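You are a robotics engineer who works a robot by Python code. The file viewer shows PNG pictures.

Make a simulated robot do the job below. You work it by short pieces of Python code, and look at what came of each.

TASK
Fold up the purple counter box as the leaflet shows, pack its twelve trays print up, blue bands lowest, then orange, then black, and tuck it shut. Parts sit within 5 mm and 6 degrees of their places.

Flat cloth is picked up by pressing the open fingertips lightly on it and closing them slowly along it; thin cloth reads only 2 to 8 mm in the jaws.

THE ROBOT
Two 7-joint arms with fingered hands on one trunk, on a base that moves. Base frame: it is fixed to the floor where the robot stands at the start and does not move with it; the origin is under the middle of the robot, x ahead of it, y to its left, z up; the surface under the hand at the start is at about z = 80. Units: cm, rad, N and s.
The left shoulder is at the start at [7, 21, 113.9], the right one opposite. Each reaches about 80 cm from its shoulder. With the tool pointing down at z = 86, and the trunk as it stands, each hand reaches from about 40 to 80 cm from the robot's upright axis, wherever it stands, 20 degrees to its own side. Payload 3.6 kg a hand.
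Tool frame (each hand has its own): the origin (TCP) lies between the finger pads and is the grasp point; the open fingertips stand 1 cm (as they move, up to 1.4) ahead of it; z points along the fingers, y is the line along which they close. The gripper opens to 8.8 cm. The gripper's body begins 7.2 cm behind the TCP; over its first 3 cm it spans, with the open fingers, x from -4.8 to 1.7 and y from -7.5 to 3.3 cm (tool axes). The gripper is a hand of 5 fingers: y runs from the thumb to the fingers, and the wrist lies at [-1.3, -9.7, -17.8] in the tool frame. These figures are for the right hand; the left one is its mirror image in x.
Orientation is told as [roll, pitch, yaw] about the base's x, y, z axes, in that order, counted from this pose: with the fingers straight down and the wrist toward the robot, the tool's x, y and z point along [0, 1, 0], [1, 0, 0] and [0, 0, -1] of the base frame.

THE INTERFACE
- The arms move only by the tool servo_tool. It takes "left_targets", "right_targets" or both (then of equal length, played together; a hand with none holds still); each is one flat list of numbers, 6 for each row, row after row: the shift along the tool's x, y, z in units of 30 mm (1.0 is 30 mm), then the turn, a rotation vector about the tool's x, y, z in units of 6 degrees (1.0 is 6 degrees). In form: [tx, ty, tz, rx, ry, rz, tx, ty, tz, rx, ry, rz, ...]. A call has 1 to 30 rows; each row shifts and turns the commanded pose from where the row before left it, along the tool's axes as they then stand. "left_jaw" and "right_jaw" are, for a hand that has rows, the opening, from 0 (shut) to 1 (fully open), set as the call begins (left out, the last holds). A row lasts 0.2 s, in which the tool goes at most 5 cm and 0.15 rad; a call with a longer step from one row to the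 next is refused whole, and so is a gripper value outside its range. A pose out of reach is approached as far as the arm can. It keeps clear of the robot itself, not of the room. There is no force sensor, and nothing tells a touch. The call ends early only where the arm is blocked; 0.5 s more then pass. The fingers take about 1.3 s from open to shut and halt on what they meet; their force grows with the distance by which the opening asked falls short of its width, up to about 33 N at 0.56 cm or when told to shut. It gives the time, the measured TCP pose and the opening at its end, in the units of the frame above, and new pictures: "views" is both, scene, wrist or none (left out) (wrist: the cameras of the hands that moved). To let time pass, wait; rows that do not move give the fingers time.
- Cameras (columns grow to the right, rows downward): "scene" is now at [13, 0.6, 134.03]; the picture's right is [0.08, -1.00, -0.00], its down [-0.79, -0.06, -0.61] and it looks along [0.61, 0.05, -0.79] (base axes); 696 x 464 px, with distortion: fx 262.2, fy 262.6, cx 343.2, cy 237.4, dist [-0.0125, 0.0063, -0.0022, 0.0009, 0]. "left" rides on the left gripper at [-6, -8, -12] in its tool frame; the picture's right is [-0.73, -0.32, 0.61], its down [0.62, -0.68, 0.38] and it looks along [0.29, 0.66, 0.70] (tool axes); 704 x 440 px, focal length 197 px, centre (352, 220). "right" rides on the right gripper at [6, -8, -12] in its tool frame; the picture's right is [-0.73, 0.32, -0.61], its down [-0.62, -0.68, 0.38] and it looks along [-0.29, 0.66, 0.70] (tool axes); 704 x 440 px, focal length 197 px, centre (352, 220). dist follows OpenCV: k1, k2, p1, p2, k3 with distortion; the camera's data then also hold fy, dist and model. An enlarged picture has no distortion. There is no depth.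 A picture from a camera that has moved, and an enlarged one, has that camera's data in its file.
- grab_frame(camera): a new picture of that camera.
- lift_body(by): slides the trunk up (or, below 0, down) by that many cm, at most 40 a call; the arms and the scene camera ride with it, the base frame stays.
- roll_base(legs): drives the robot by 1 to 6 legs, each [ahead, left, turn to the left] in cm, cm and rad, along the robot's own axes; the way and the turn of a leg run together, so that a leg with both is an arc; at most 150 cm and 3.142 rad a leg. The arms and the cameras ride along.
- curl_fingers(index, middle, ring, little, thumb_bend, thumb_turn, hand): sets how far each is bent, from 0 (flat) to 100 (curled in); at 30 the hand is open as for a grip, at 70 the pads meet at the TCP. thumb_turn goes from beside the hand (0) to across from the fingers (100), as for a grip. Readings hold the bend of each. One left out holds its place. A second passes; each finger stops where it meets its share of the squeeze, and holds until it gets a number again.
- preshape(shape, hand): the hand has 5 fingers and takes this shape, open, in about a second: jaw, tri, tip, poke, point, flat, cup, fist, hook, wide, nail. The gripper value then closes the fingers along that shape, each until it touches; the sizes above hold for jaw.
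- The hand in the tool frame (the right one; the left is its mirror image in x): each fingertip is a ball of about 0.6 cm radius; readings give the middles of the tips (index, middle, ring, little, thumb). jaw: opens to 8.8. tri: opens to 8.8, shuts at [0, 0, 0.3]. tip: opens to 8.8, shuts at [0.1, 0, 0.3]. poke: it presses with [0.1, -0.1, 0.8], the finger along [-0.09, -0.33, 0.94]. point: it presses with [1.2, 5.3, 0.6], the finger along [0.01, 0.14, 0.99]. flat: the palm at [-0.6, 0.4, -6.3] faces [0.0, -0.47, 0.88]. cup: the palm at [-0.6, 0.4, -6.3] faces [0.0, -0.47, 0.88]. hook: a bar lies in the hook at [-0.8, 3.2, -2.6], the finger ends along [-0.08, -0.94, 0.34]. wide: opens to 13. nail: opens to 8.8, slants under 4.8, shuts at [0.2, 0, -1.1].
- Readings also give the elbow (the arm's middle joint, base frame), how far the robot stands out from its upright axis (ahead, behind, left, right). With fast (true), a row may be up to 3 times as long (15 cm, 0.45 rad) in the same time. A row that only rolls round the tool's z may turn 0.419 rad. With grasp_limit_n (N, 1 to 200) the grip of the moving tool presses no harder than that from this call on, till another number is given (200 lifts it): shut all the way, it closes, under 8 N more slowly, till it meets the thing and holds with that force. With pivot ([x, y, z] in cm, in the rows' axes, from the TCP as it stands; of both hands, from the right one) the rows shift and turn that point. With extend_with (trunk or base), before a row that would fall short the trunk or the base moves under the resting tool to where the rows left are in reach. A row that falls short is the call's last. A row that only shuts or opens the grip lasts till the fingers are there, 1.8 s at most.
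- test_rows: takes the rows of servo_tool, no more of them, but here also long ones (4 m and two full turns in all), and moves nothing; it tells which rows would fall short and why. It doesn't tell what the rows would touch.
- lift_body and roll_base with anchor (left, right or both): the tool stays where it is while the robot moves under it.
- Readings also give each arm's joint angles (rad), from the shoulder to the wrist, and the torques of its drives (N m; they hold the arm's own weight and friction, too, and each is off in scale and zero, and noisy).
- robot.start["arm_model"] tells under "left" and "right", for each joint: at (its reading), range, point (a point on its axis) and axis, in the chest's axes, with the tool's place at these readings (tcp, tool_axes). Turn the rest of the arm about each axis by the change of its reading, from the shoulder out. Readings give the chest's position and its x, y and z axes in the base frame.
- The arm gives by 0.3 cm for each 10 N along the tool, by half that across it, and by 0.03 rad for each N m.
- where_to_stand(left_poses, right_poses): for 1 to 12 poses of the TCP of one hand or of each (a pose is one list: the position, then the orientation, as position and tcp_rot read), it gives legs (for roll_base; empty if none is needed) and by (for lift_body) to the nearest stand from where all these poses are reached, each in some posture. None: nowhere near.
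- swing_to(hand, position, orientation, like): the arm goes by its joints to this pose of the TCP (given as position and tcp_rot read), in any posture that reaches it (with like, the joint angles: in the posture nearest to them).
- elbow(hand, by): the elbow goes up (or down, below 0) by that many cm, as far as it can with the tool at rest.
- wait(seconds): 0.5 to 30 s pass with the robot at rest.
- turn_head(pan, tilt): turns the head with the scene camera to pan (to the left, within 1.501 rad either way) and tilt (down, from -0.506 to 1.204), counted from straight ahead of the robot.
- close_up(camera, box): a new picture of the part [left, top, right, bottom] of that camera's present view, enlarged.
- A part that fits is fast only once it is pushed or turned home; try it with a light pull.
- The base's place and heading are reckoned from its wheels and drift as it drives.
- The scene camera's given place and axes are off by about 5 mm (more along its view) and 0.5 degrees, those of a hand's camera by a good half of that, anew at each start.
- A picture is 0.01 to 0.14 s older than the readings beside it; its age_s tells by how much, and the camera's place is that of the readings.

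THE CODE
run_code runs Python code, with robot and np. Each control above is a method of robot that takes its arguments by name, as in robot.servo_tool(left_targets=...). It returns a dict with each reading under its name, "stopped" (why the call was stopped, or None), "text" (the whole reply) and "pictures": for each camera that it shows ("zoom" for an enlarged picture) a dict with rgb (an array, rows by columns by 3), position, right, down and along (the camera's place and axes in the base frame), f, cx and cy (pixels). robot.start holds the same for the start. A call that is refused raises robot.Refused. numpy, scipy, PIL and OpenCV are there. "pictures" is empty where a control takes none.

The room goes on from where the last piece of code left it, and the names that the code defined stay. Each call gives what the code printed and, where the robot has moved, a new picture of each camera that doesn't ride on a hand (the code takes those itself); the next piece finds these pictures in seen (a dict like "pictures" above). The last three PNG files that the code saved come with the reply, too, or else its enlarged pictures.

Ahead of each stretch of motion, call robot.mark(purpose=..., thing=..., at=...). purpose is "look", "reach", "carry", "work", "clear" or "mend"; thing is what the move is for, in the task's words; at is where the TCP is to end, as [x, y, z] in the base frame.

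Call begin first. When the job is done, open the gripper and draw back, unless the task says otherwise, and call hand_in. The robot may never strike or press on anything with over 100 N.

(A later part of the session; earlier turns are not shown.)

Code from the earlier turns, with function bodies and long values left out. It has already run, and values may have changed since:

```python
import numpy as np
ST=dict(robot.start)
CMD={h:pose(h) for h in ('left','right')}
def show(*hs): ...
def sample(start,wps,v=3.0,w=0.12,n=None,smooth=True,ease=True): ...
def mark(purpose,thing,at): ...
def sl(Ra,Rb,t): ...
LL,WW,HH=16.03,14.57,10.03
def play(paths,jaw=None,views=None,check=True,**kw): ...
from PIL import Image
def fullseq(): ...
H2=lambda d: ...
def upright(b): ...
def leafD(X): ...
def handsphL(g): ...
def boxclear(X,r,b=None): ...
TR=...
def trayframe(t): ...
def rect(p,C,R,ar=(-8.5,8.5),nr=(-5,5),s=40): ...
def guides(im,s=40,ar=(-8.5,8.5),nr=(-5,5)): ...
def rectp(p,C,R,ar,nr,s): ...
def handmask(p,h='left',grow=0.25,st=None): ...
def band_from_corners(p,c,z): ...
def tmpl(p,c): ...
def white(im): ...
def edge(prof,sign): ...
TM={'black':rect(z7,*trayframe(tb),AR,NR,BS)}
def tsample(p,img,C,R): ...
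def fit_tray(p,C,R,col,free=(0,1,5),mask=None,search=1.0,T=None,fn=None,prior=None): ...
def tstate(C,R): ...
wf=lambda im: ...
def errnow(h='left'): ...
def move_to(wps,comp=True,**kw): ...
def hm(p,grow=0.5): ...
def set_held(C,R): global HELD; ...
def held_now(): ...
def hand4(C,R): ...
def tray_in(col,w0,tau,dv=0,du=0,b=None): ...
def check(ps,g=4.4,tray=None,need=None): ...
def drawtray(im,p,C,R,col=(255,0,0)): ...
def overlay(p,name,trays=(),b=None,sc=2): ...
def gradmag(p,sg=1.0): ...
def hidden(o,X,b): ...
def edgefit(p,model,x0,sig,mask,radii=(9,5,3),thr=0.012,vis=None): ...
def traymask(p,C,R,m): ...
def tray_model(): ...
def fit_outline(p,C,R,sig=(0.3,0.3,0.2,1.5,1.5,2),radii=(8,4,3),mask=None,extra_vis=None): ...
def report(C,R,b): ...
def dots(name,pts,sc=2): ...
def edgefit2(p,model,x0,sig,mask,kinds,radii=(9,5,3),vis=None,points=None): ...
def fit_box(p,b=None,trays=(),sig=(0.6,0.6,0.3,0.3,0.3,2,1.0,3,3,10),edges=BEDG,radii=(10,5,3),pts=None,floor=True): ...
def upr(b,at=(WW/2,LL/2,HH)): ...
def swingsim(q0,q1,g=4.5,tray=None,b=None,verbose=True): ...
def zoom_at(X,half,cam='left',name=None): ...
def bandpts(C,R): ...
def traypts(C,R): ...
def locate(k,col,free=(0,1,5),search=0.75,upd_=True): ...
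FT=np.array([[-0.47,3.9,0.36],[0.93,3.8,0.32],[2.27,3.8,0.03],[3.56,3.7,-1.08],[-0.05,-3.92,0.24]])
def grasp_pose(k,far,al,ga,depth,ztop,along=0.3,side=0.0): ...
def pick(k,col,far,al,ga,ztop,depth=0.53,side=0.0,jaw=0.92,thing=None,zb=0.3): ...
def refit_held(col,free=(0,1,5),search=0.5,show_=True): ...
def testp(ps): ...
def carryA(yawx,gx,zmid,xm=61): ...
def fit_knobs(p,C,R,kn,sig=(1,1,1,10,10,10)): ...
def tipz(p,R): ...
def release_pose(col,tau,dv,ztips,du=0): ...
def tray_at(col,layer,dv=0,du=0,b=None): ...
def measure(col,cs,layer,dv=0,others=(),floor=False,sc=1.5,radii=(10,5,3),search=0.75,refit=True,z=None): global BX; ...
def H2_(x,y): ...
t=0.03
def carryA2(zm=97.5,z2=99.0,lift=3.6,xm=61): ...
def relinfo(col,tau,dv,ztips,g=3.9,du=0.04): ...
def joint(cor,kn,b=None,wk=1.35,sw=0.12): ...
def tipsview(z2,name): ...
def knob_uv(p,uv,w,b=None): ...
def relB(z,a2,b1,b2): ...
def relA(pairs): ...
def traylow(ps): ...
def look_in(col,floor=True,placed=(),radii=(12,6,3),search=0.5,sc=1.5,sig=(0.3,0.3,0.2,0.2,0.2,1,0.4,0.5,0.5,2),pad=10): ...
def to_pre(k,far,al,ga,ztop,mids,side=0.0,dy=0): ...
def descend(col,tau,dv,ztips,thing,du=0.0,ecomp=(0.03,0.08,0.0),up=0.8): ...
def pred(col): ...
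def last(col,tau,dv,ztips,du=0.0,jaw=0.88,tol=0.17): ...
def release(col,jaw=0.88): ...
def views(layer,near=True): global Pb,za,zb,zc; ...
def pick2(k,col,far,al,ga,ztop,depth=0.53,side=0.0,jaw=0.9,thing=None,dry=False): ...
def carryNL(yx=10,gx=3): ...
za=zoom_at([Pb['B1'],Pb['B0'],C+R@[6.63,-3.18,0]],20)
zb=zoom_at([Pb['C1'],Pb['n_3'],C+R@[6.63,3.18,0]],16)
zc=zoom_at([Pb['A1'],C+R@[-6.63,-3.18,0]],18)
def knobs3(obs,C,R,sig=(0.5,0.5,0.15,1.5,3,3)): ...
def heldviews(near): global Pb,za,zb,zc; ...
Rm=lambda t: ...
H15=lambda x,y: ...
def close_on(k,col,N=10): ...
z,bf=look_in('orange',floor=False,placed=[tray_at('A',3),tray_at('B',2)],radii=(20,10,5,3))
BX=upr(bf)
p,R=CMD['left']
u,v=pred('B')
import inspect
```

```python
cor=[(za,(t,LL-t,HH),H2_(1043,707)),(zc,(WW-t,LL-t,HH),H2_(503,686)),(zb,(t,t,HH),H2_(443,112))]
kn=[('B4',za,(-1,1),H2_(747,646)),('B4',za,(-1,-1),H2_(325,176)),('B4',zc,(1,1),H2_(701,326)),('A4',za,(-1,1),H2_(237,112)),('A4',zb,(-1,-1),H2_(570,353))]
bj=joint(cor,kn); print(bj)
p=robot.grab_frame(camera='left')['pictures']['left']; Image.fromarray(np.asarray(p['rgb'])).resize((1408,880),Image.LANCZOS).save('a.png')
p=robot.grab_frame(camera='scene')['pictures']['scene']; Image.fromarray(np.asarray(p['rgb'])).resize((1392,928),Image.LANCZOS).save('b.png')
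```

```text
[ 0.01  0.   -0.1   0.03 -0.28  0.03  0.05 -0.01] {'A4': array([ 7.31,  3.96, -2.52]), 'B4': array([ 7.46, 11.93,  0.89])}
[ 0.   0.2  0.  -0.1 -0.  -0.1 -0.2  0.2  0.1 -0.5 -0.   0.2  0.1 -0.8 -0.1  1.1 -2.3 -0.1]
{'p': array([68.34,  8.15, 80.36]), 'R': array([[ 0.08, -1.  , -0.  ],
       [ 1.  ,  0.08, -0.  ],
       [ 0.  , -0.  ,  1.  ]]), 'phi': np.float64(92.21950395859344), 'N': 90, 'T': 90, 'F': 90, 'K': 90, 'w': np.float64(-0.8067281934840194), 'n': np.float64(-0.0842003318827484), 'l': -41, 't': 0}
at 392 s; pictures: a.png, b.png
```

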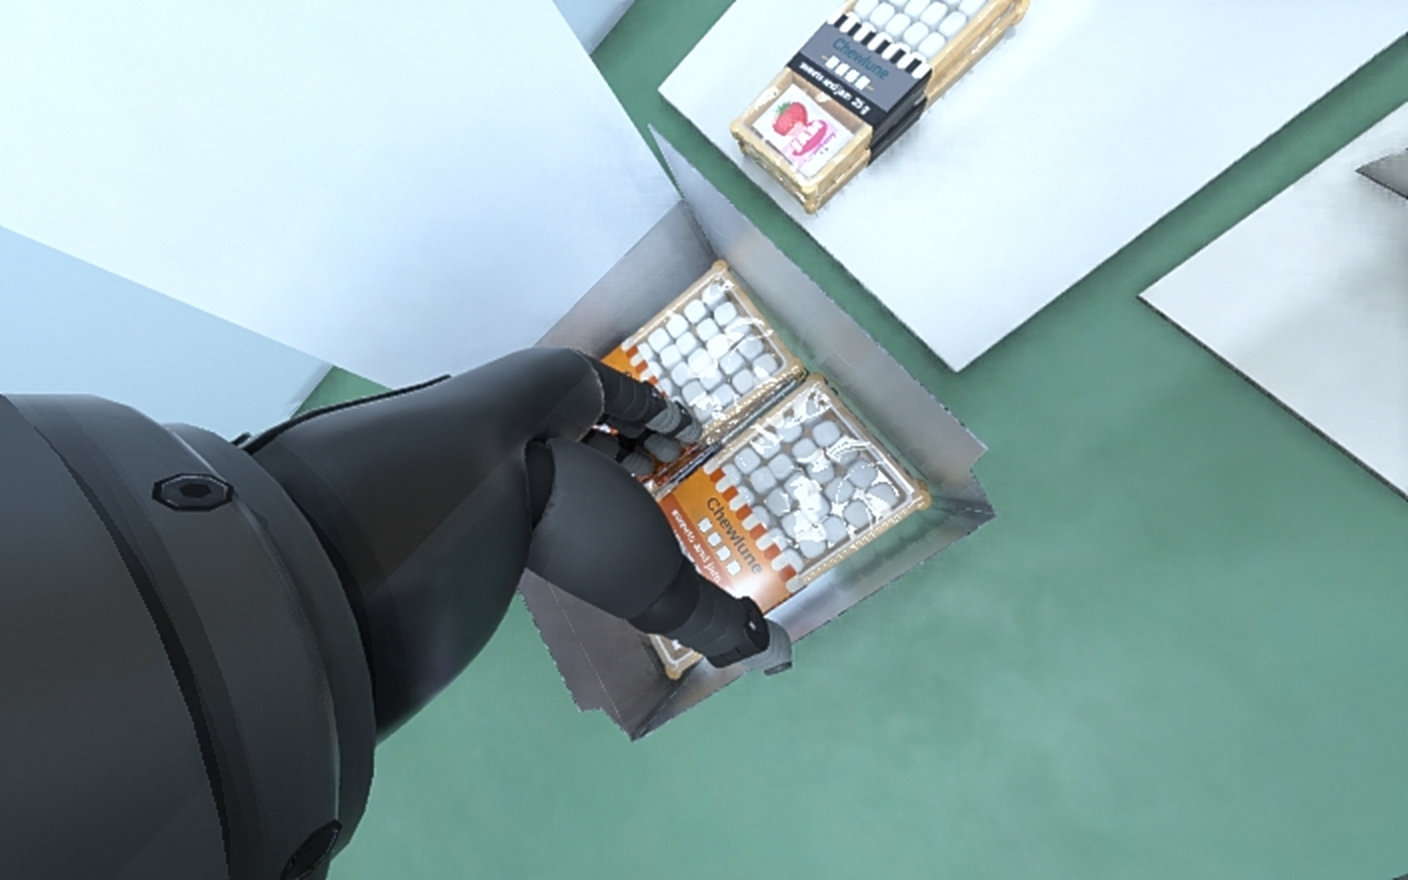

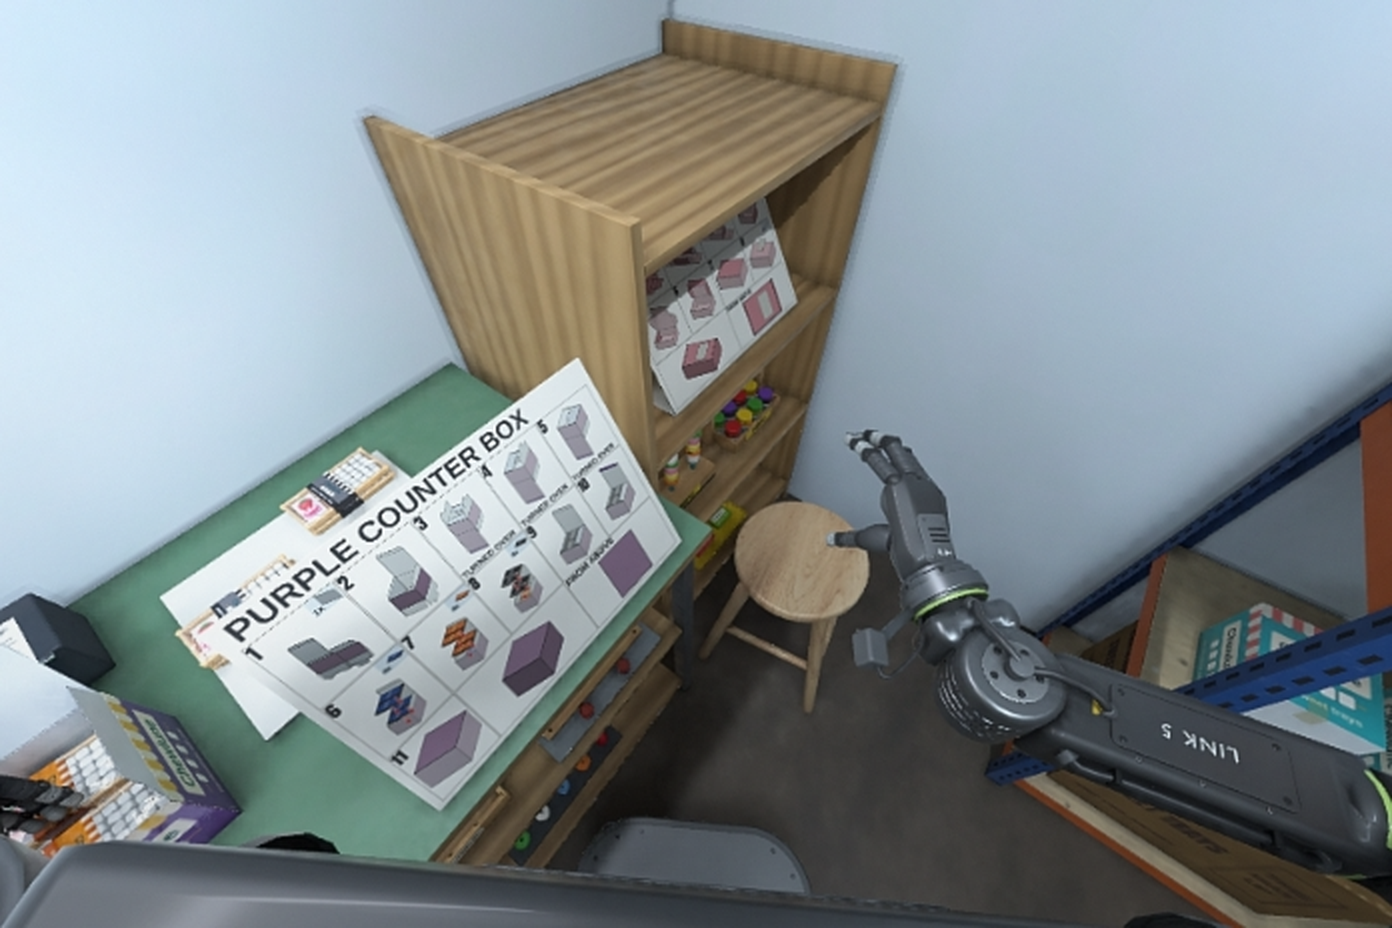

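```python
BX=upr(bj); BX['l']=-41
ps,Ppre=to_pre('bkML',False,6,1.0,83.75,[(62,6.5,98,0.35),(67,-1,96,0.75)],side=-0.1)
o=check(ps,4.5); print(testp(ps),Ppre)
for k in ('bkML','bkFR'):
    P,Rg,d=grasp_pose(k,False,6,1.0,0.55,83.75,side=-0.1); print(k,P,d)
```

```text
rows 11 {'Fw': (2.5, 'th', 0), 'w': (1.3, 'idx', 3)} arm: m 0.28 clr 7.1 err 0.0 [ 1.27  1.69 -1.95  1.76  0.61 -0.71  1.75] [ 50.  19. 126.]
every row is in reach [71.2  -4.68 90.06]
bkML [71.2  -4.68 83.54] [ 0.59  0.69  0.54 -0.43  0.37]
bkFR [ 79.34 -22.59  83.54] [ 0.59  0.69  0.54 -0.43  0.37]
at 392 s; pictures: scene
```

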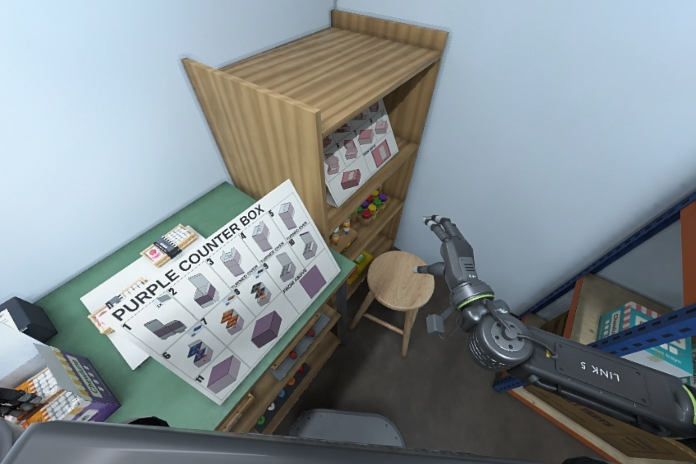

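```python
mark('reach','black tray',Ppre); play({'left':ps}); show('left')
zz,C2,R2=locate('bkML','black' if 'black' in TM else list(TM)[-1]); print(list(TM))
C,R=trayframe(TR['bkML']); z=zoom_at(traypts(C,R),14); overlay(z,'a.png',[(C,R)],sc=2)
```

```text
left p [71.23 -4.82 90.05] z [-0.03 -0.1  -0.99] y [ 1.   -0.04 -0.02] err [ 0.03 -0.14 -0.01] 0.2deg gap 7.83 q [ 1.23  1.7  -1.89  1.78  0.63 -0.72  1.74]
bkML [71.52, -4.35, 84.05, -1.55] ncc 0.99 seen 0.72
['black', 'blue', 'orange']
at 395 s; pictures: scene, a.png
```

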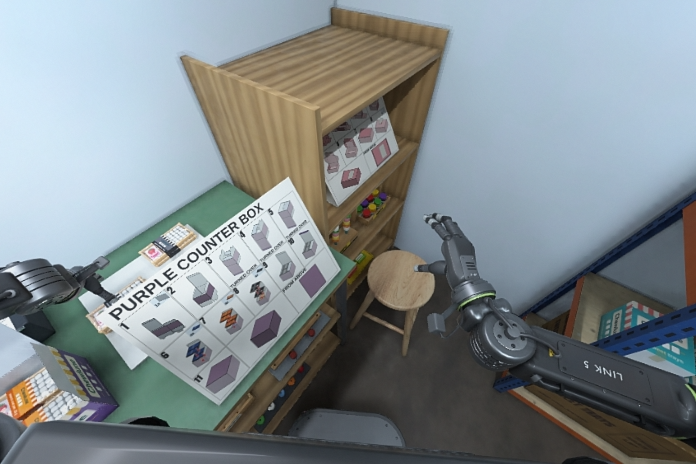

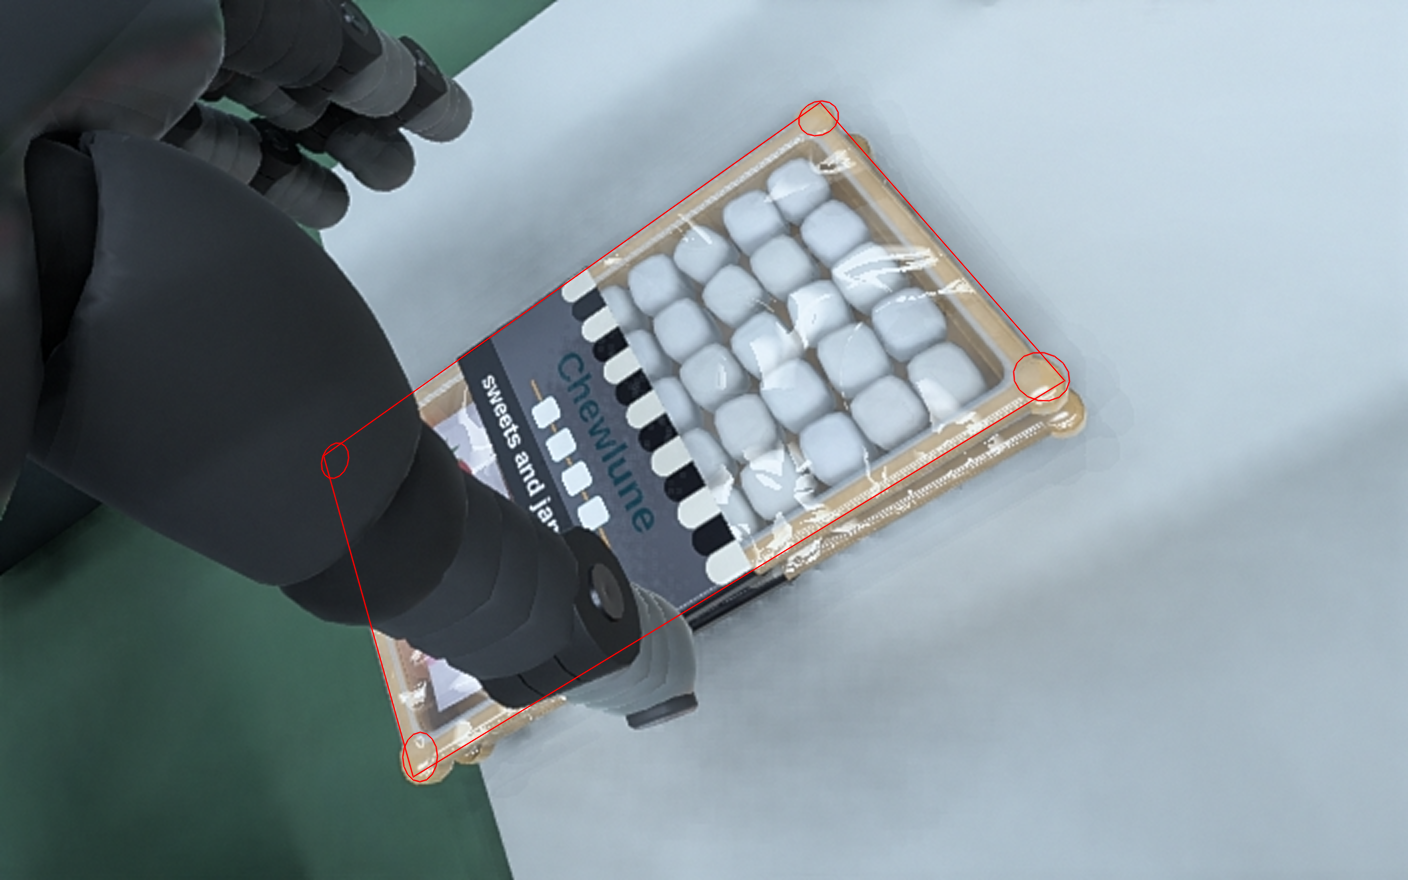

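```python
pick2('bkML','black',False,6,1.0,83.75,depth=0.55,side=-0.1,jaw=0.9,thing='black tray'); print(ST['left_bend'])
```

```text
rows 5 {} arm: m 0.55 clr 6.7 err 0.0 [ 1.15  1.54 -2.01  1.61  0.43 -0.59  2.02] [ 52.  15. 123.]
[ 0.59  0.69  0.54 -0.43  0.37] [(0.66, 0.0), (0.63, 0.0), (0.59, 0.0), (0.56, 0.0), (0.55, 0.0)] every row is in reach
off [ 0.02 -0.05 -0.02] depths [ 0.52  0.68  0.53 -0.76  0.38]
gap 6.56 band [-0.01 -0.01] 0.98 0.18
[[-0.46, 3.87, 0.35], [0.96, 3.93, 0.29], [2.32, 3.78, 0.09], [-0.1, -3.78, 0.36]] [ 0.29  0.06 -0.56]
[39.0, 40.0, 41.0, 43.0, 42.0, 98.0]
at 397 s; pictures: scene, a.png
```

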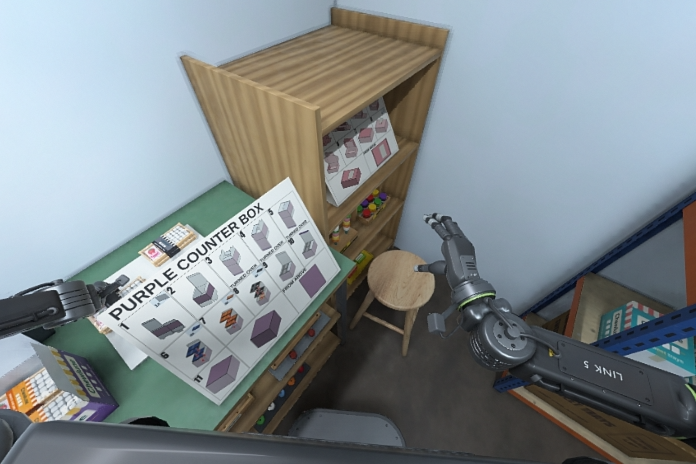

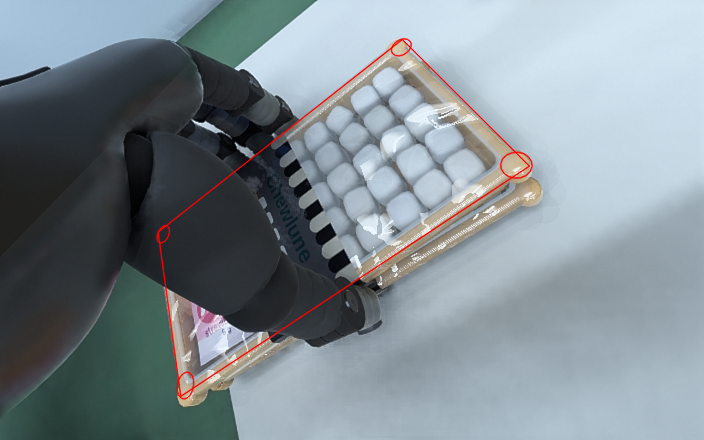

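```python
p,R=CMD['left']; ENT=hand4(*tray_in('B',14.8,19,dv=-2)); Re=ENT[1]
wps=[(p+[0,0,3.6],R),(np.array([69.3,-5.0,92.5]),sl(R,Re,0.12)),(np.array([65.5,-3.0,97.3]),sl(R,Re,0.35)),(np.array([61.0,6.5,98.6]),sl(R,Re,0.7)),ENT]
ps=sample(CMD['left'],wps,v=3.2); o=check(ps,3.9,tray=HELD,need={'*':0.8}); print(testp(ps)); print(traylow(ps))
mark('carry','black tray',ENT[0]); play({'left':ps}); show('left')
z,bf=look_in('black',floor=False,placed=[tray_at('A',4,dv=-0.05),tray_at('B',4,dv=-0.07,du=0.17)],radii=(16,8,4,3))
```

```text
rows 13 {'w': (0.9, 'tray', 12)} arm: m 0.19 clr 6.9 err 0.0 [ 1.18  2.37 -1.82  1.98  1.54 -0.69  0.64] [ 35.  30. 133.]
every row is in reach
[([71.5, -4.2], 84.1), ([71.3, -4.2], 87.1), ([70.3, -4.5], 89.8), ([68.8, -4.6], 92.3), ([67.2, -3.8], 94.5), ([65.2, -2.2], 96.0), ([63.7, 0.2], 96.4), ([62.5, 3.0], 96.7), ([61.5, 5.8], 96.8), ([60.7, 8.7], 96.6), ([60.1, 11.6], 96.2), ([59.7, 14.5], 95.5), ([59.6, 15.8], 95.1)]
left p [59.2  15.54 97.19] z [-0.35 -0.09 -0.93] y [ 0.94 -0.08 -0.34] err [-0.09  0.08 -0.11] 0.2deg gap 6.42 q [ 1.23  2.39 -1.83  1.98  1.52 -0.72  0.62]
band [-0.09 -0.12] 0.99 0.21
tray fit d [ 0.01  0.11  0.12 -0.05 -0.2   0.15] med 0.22 inl 0.89 n 45
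box fit d [ 0.05 -0.05  0.04 -0.    0.02 -0.05 -0.01  0.02  0.01  0.  ] med 0.20 inl 1.00 [48, 0, 1]
centre uvw [ 7.36  9.4  17.4 ] gapT [0.3  0.37] gapN [0.22 0.15] yaw 1.5 roll 19.0 pitch 0.1 phi 92.2
at 400 s; pictures: scene, a.png, b.png
```

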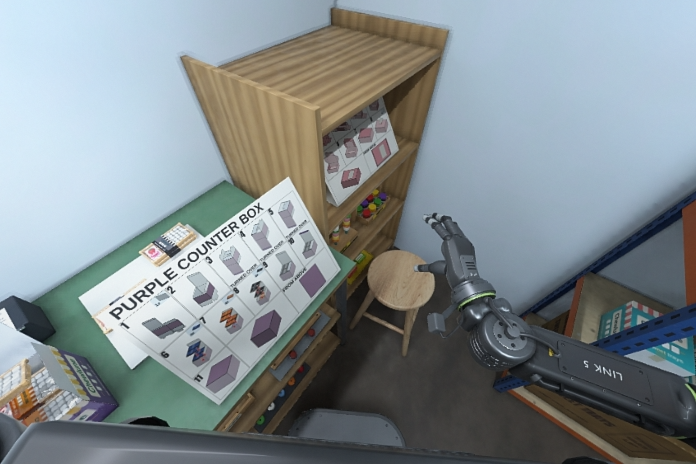

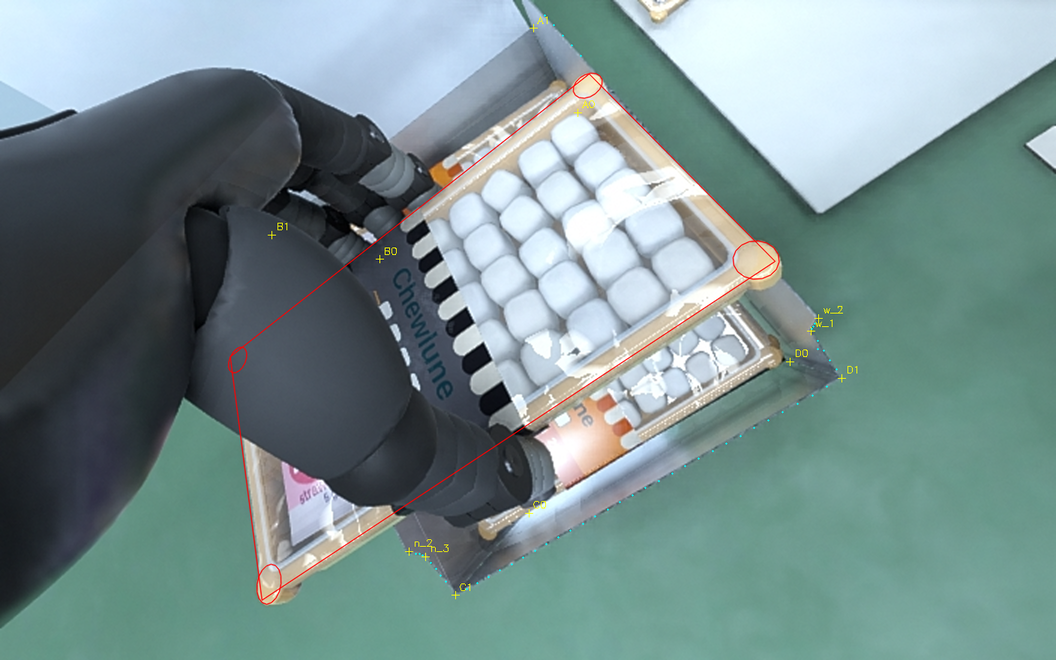

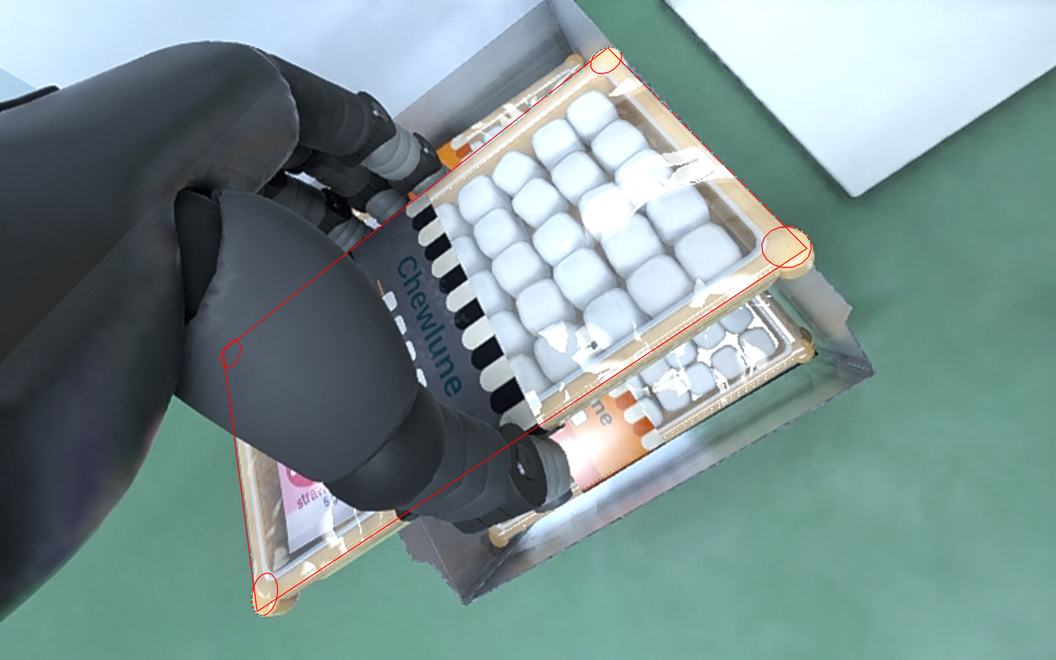

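```python
BX=upr(bf); BX['l']=-41
descend('B',24,0.0,87.75,'black tray',du=0.06,ecomp=(0.03,0.12,0))
z,bf=look_in('black',floor=False,placed=[tray_at('A',4,dv=-0.05),tray_at('B',4,dv=-0.07,du=0.17)],radii=(16,8,4,3))
```

```text
tau 24 dv 0.0 TCP [57.49 15.62 89.78] pivot v,w [8.98 7.27] ->centre v 11.98 tips v [ 8.03  8.01 14.89] {'Fw': (0.71, 'th')}
rows 5 {'T': (0.2, 'tray', 3), 'N': (0.3, 'tray', 4), 'Fw': (1.3, 'tray', 4), 'w': (0.2, 'tray', 2), 'n': (0.3, 'tray', 2)} arm: m 0.20 clr 18.7 err 0.0 [ 1.28  2.26 -2.04  1.89  1.48 -0.63  0.67] [ 37.  30. 130.]
every row is in reach
left p [57.52 15.36 90.69] z [-0.43 -0.08 -0.9 ] y [ 0.9  -0.07 -0.42] err [-0.09 -0.14  0.11] 0.2deg gap 6.35 q [ 1.27  2.27 -2.03  1.9   1.49 -0.63  0.65]
band [ 0.09 -0.2 ] 0.99 0.18
tray fit d [ 0.05  0.09  0.05 -0.15  0.81  0.32] med 0.28 inl 0.96 n 45
box fit d [ 0.06 -0.01  0.05  0.02  0.02  0.03 -0.04 -0.14  0.    0.  ] med 0.04 inl 1.00 [46, 0, 0]
centre uvw [ 7.25 10.96 10.83] gapT [0.22 0.23] gapN [0.3  0.29] yaw 2.2 roll 23.7 pitch -0.4 phi 92.2
at 402 s; pictures: scene, a.png, b.png
```

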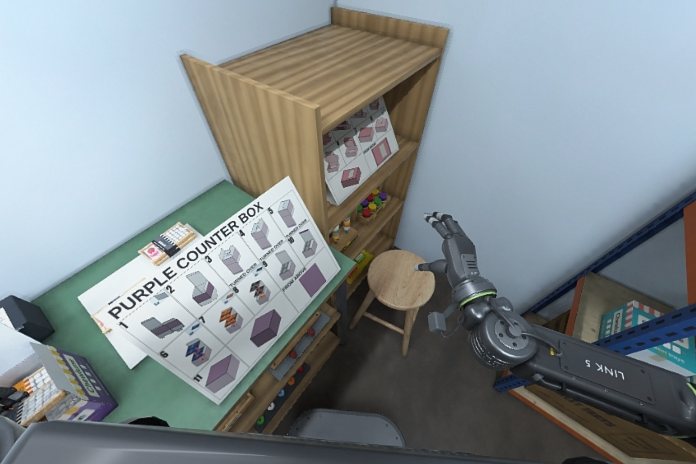

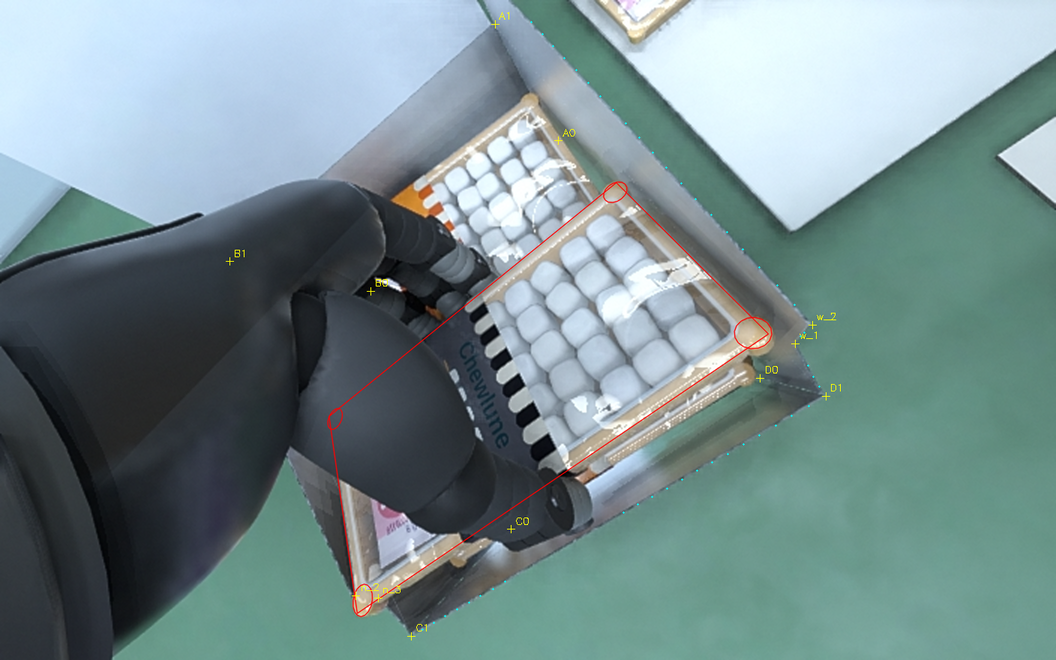

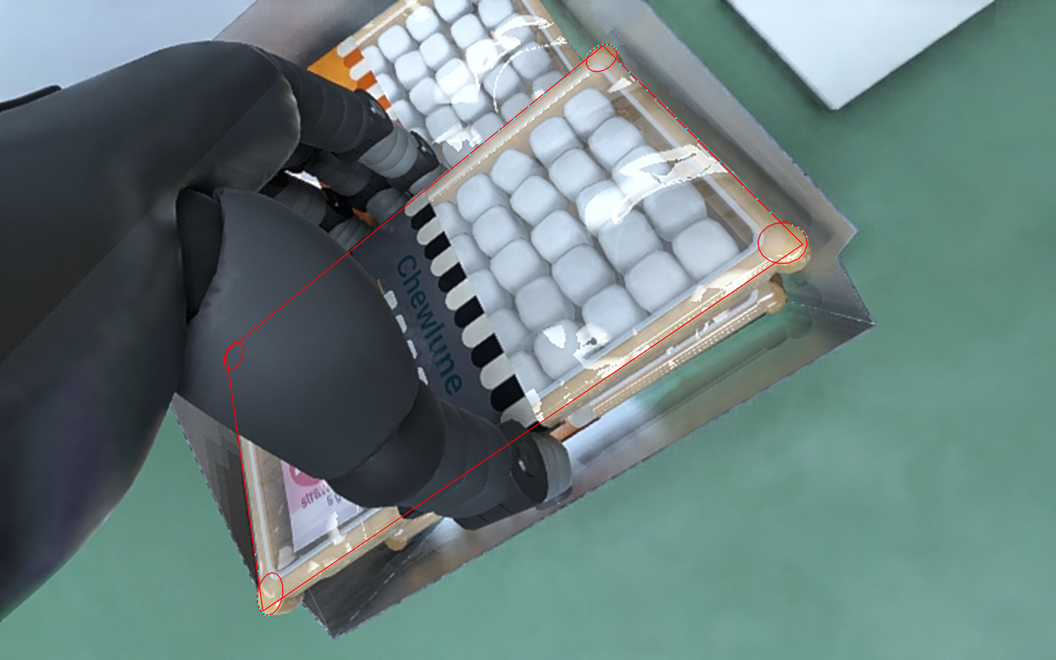

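```python
BX=upr(bf); BX['l']=-41
ok=last('B',24,0.0,87.72,du=0.06,jaw=0.9); print(ok)
if ok: views(5,True)
```

```text
tau 24 dv 0.0 TCP [57.42 15.5  89.75] pivot v,w [8.98 7.2 ] ->centre v 11.98 tips v [ 8.17  8.13 15.01] {'Fw': (0.57, 'th')}
pivot w 6.89 -> v 11.88 u 7.47 yaw 1.6 tips z [87.71 87.59 87.7  91.04] v [ 8.03  7.99 14.87]
err u 0.12 v -0.13
[34.0, 34.0, 34.0, 37.0, 35.0, 98.0] [[6.03, 7.6, 7.16], [7.39, 7.66, 7.05], [8.77, 7.55, 7.13], [6.52, 15.99, 11.21]]
True
at 404 s; pictures: scene, a.png, b.png, c.png
```

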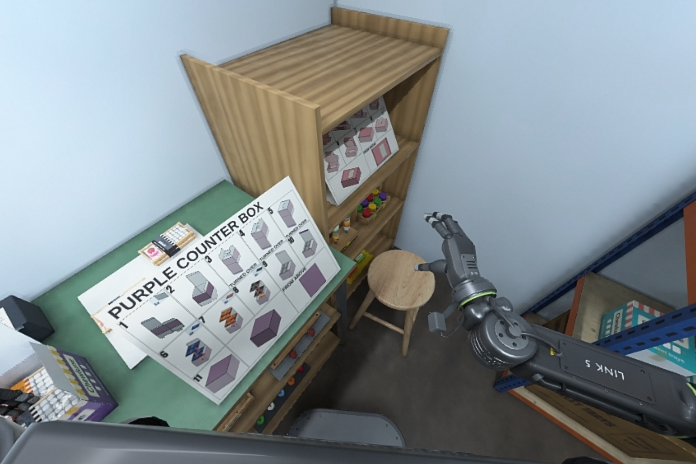

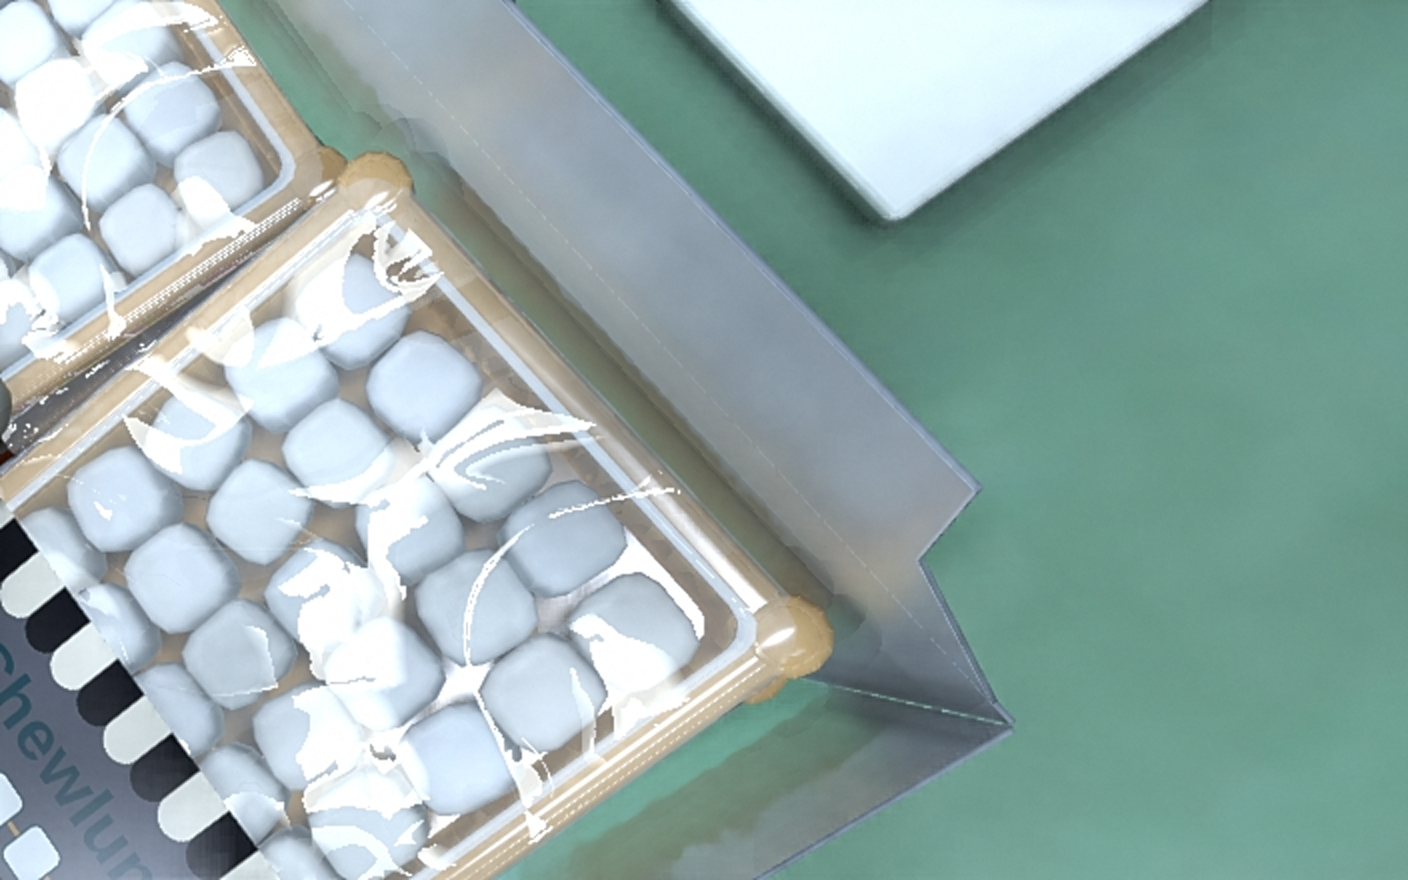

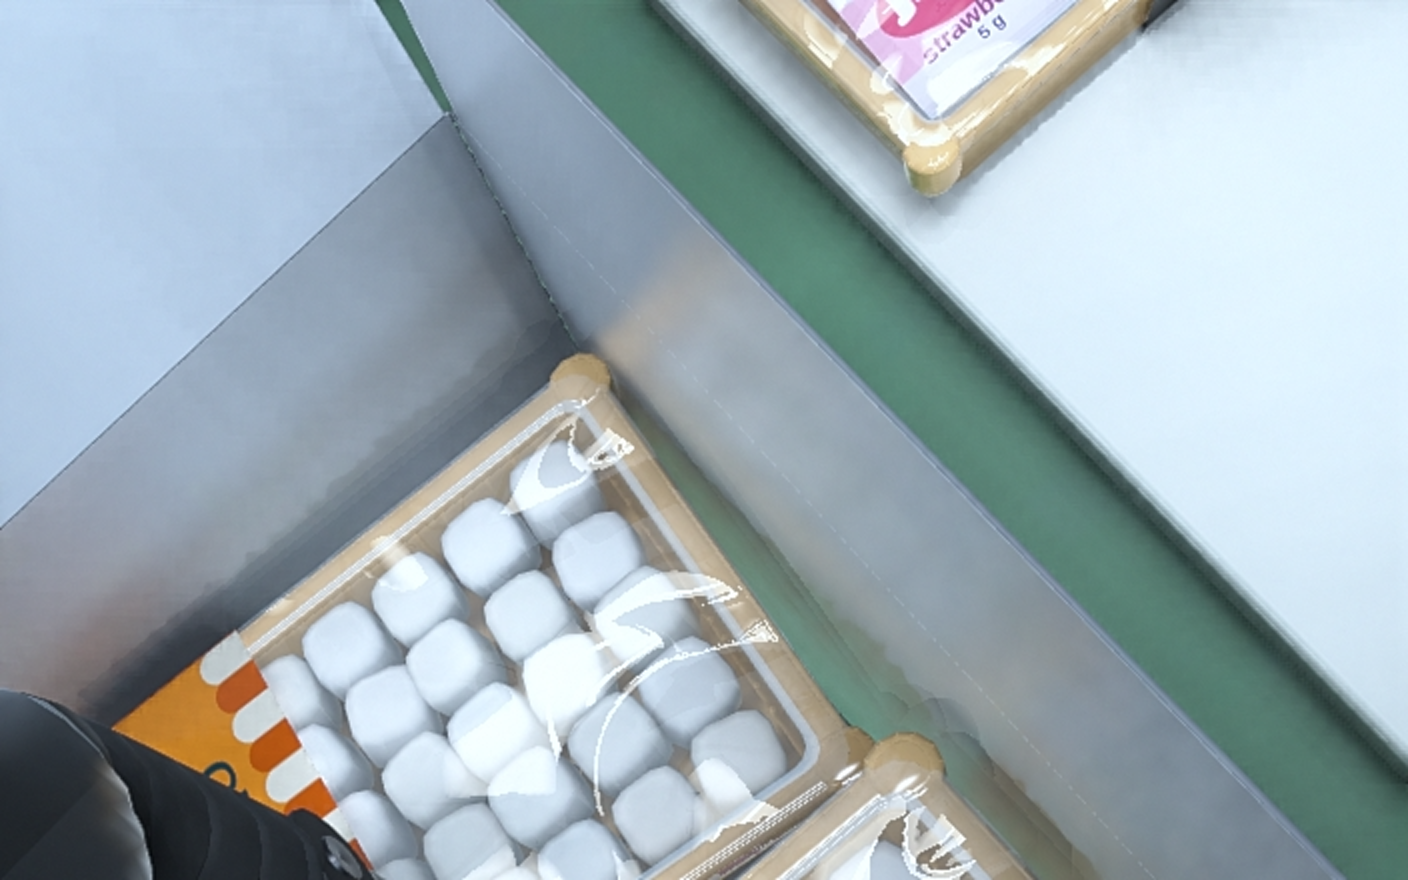

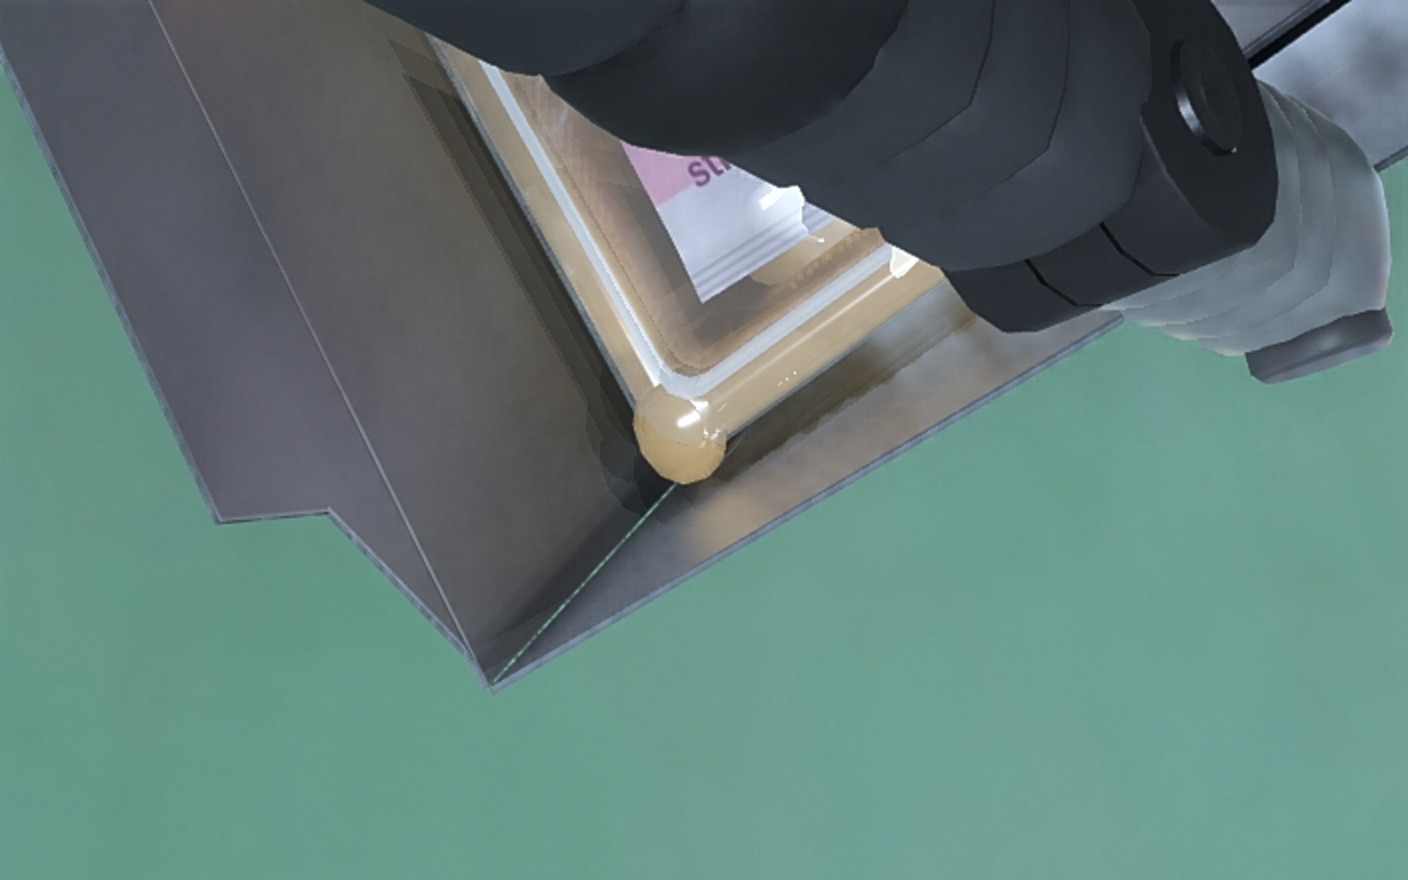

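```python
cor=[(za,(t,LL-t,HH),H2_(1008,724)),(zc,(WW-t,LL-t,HH),H2_(491,685)),(zb,(t,t,HH),H2_(449,113))]
kn=[('B5',za,(-1,1),H2_(796,630)),('B5',za,(-1,-1),H2_(377,180)),('B5',zc,(1,1),H2_(678,417)),('A4',zb,(-1,-1),H2_(581,377))]
bj=joint(cor,kn)
TR['bkML'][2]=82.42
ps,Ppre=to_pre('bkML',False,6,1.0,82.12,[(62,6.5,98,0.35),(67,-1,95.5,0.75)],side=-0.1)
o=check(ps,4.5); print(testp(ps),Ppre)
```

```text
[-0.03 -0.08 -0.1  -0.23  0.03  0.14 -0.12 -0.07] {'A4': array([7.07, 4.23, 1.  ]), 'B5': array([ 7.22, 11.93,  3.09])}
[-0.1  0.   0.1 -0.  -0.   0.  -0.6 -0.1  0.8 -0.4 -0.2  0.3 -0.  -0.  -0.   1.4]
rows 11 {'Fw': (2.4, 'th', 0), 'w': (1.2, 'idx', 3), 'n': (2.9, 'lit+', 0)} arm: m 0.25 clr 7.0 err 0.0 [ 1.23  1.67 -1.92  1.74  0.6  -0.68  1.77] [ 50.  18. 125.]
every row is in reach [71.4  -4.64 88.43]
at 404 s; pictures: scene
```

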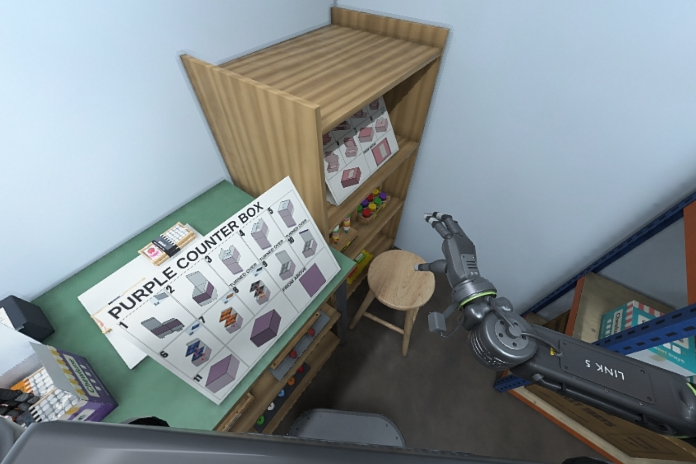

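```python
BX=upr(bj); BX['l']=-41
mark('reach','black tray',Ppre); play({'left':ps}); show('left')
zz,C2,R2=locate('bkML','black')
C,R=trayframe(TR['bkML']); z=zoom_at(traypts(C,R),14); overlay(z,'a.png',[(C,R)],sc=2)
```

```text
left p [71.44 -4.9  88.45] z [-0.03 -0.1  -0.99] y [ 1.   -0.05 -0.02] err [ 0.04 -0.26  0.02] 0.1deg gap 7.71 q [ 1.24  1.67 -1.94  1.74  0.58 -0.67  1.79]
bkML [71.36, -4.66, 82.42, -3.2] ncc 0.98 seen 0.72
at 407 s; pictures: scene, a.png
```

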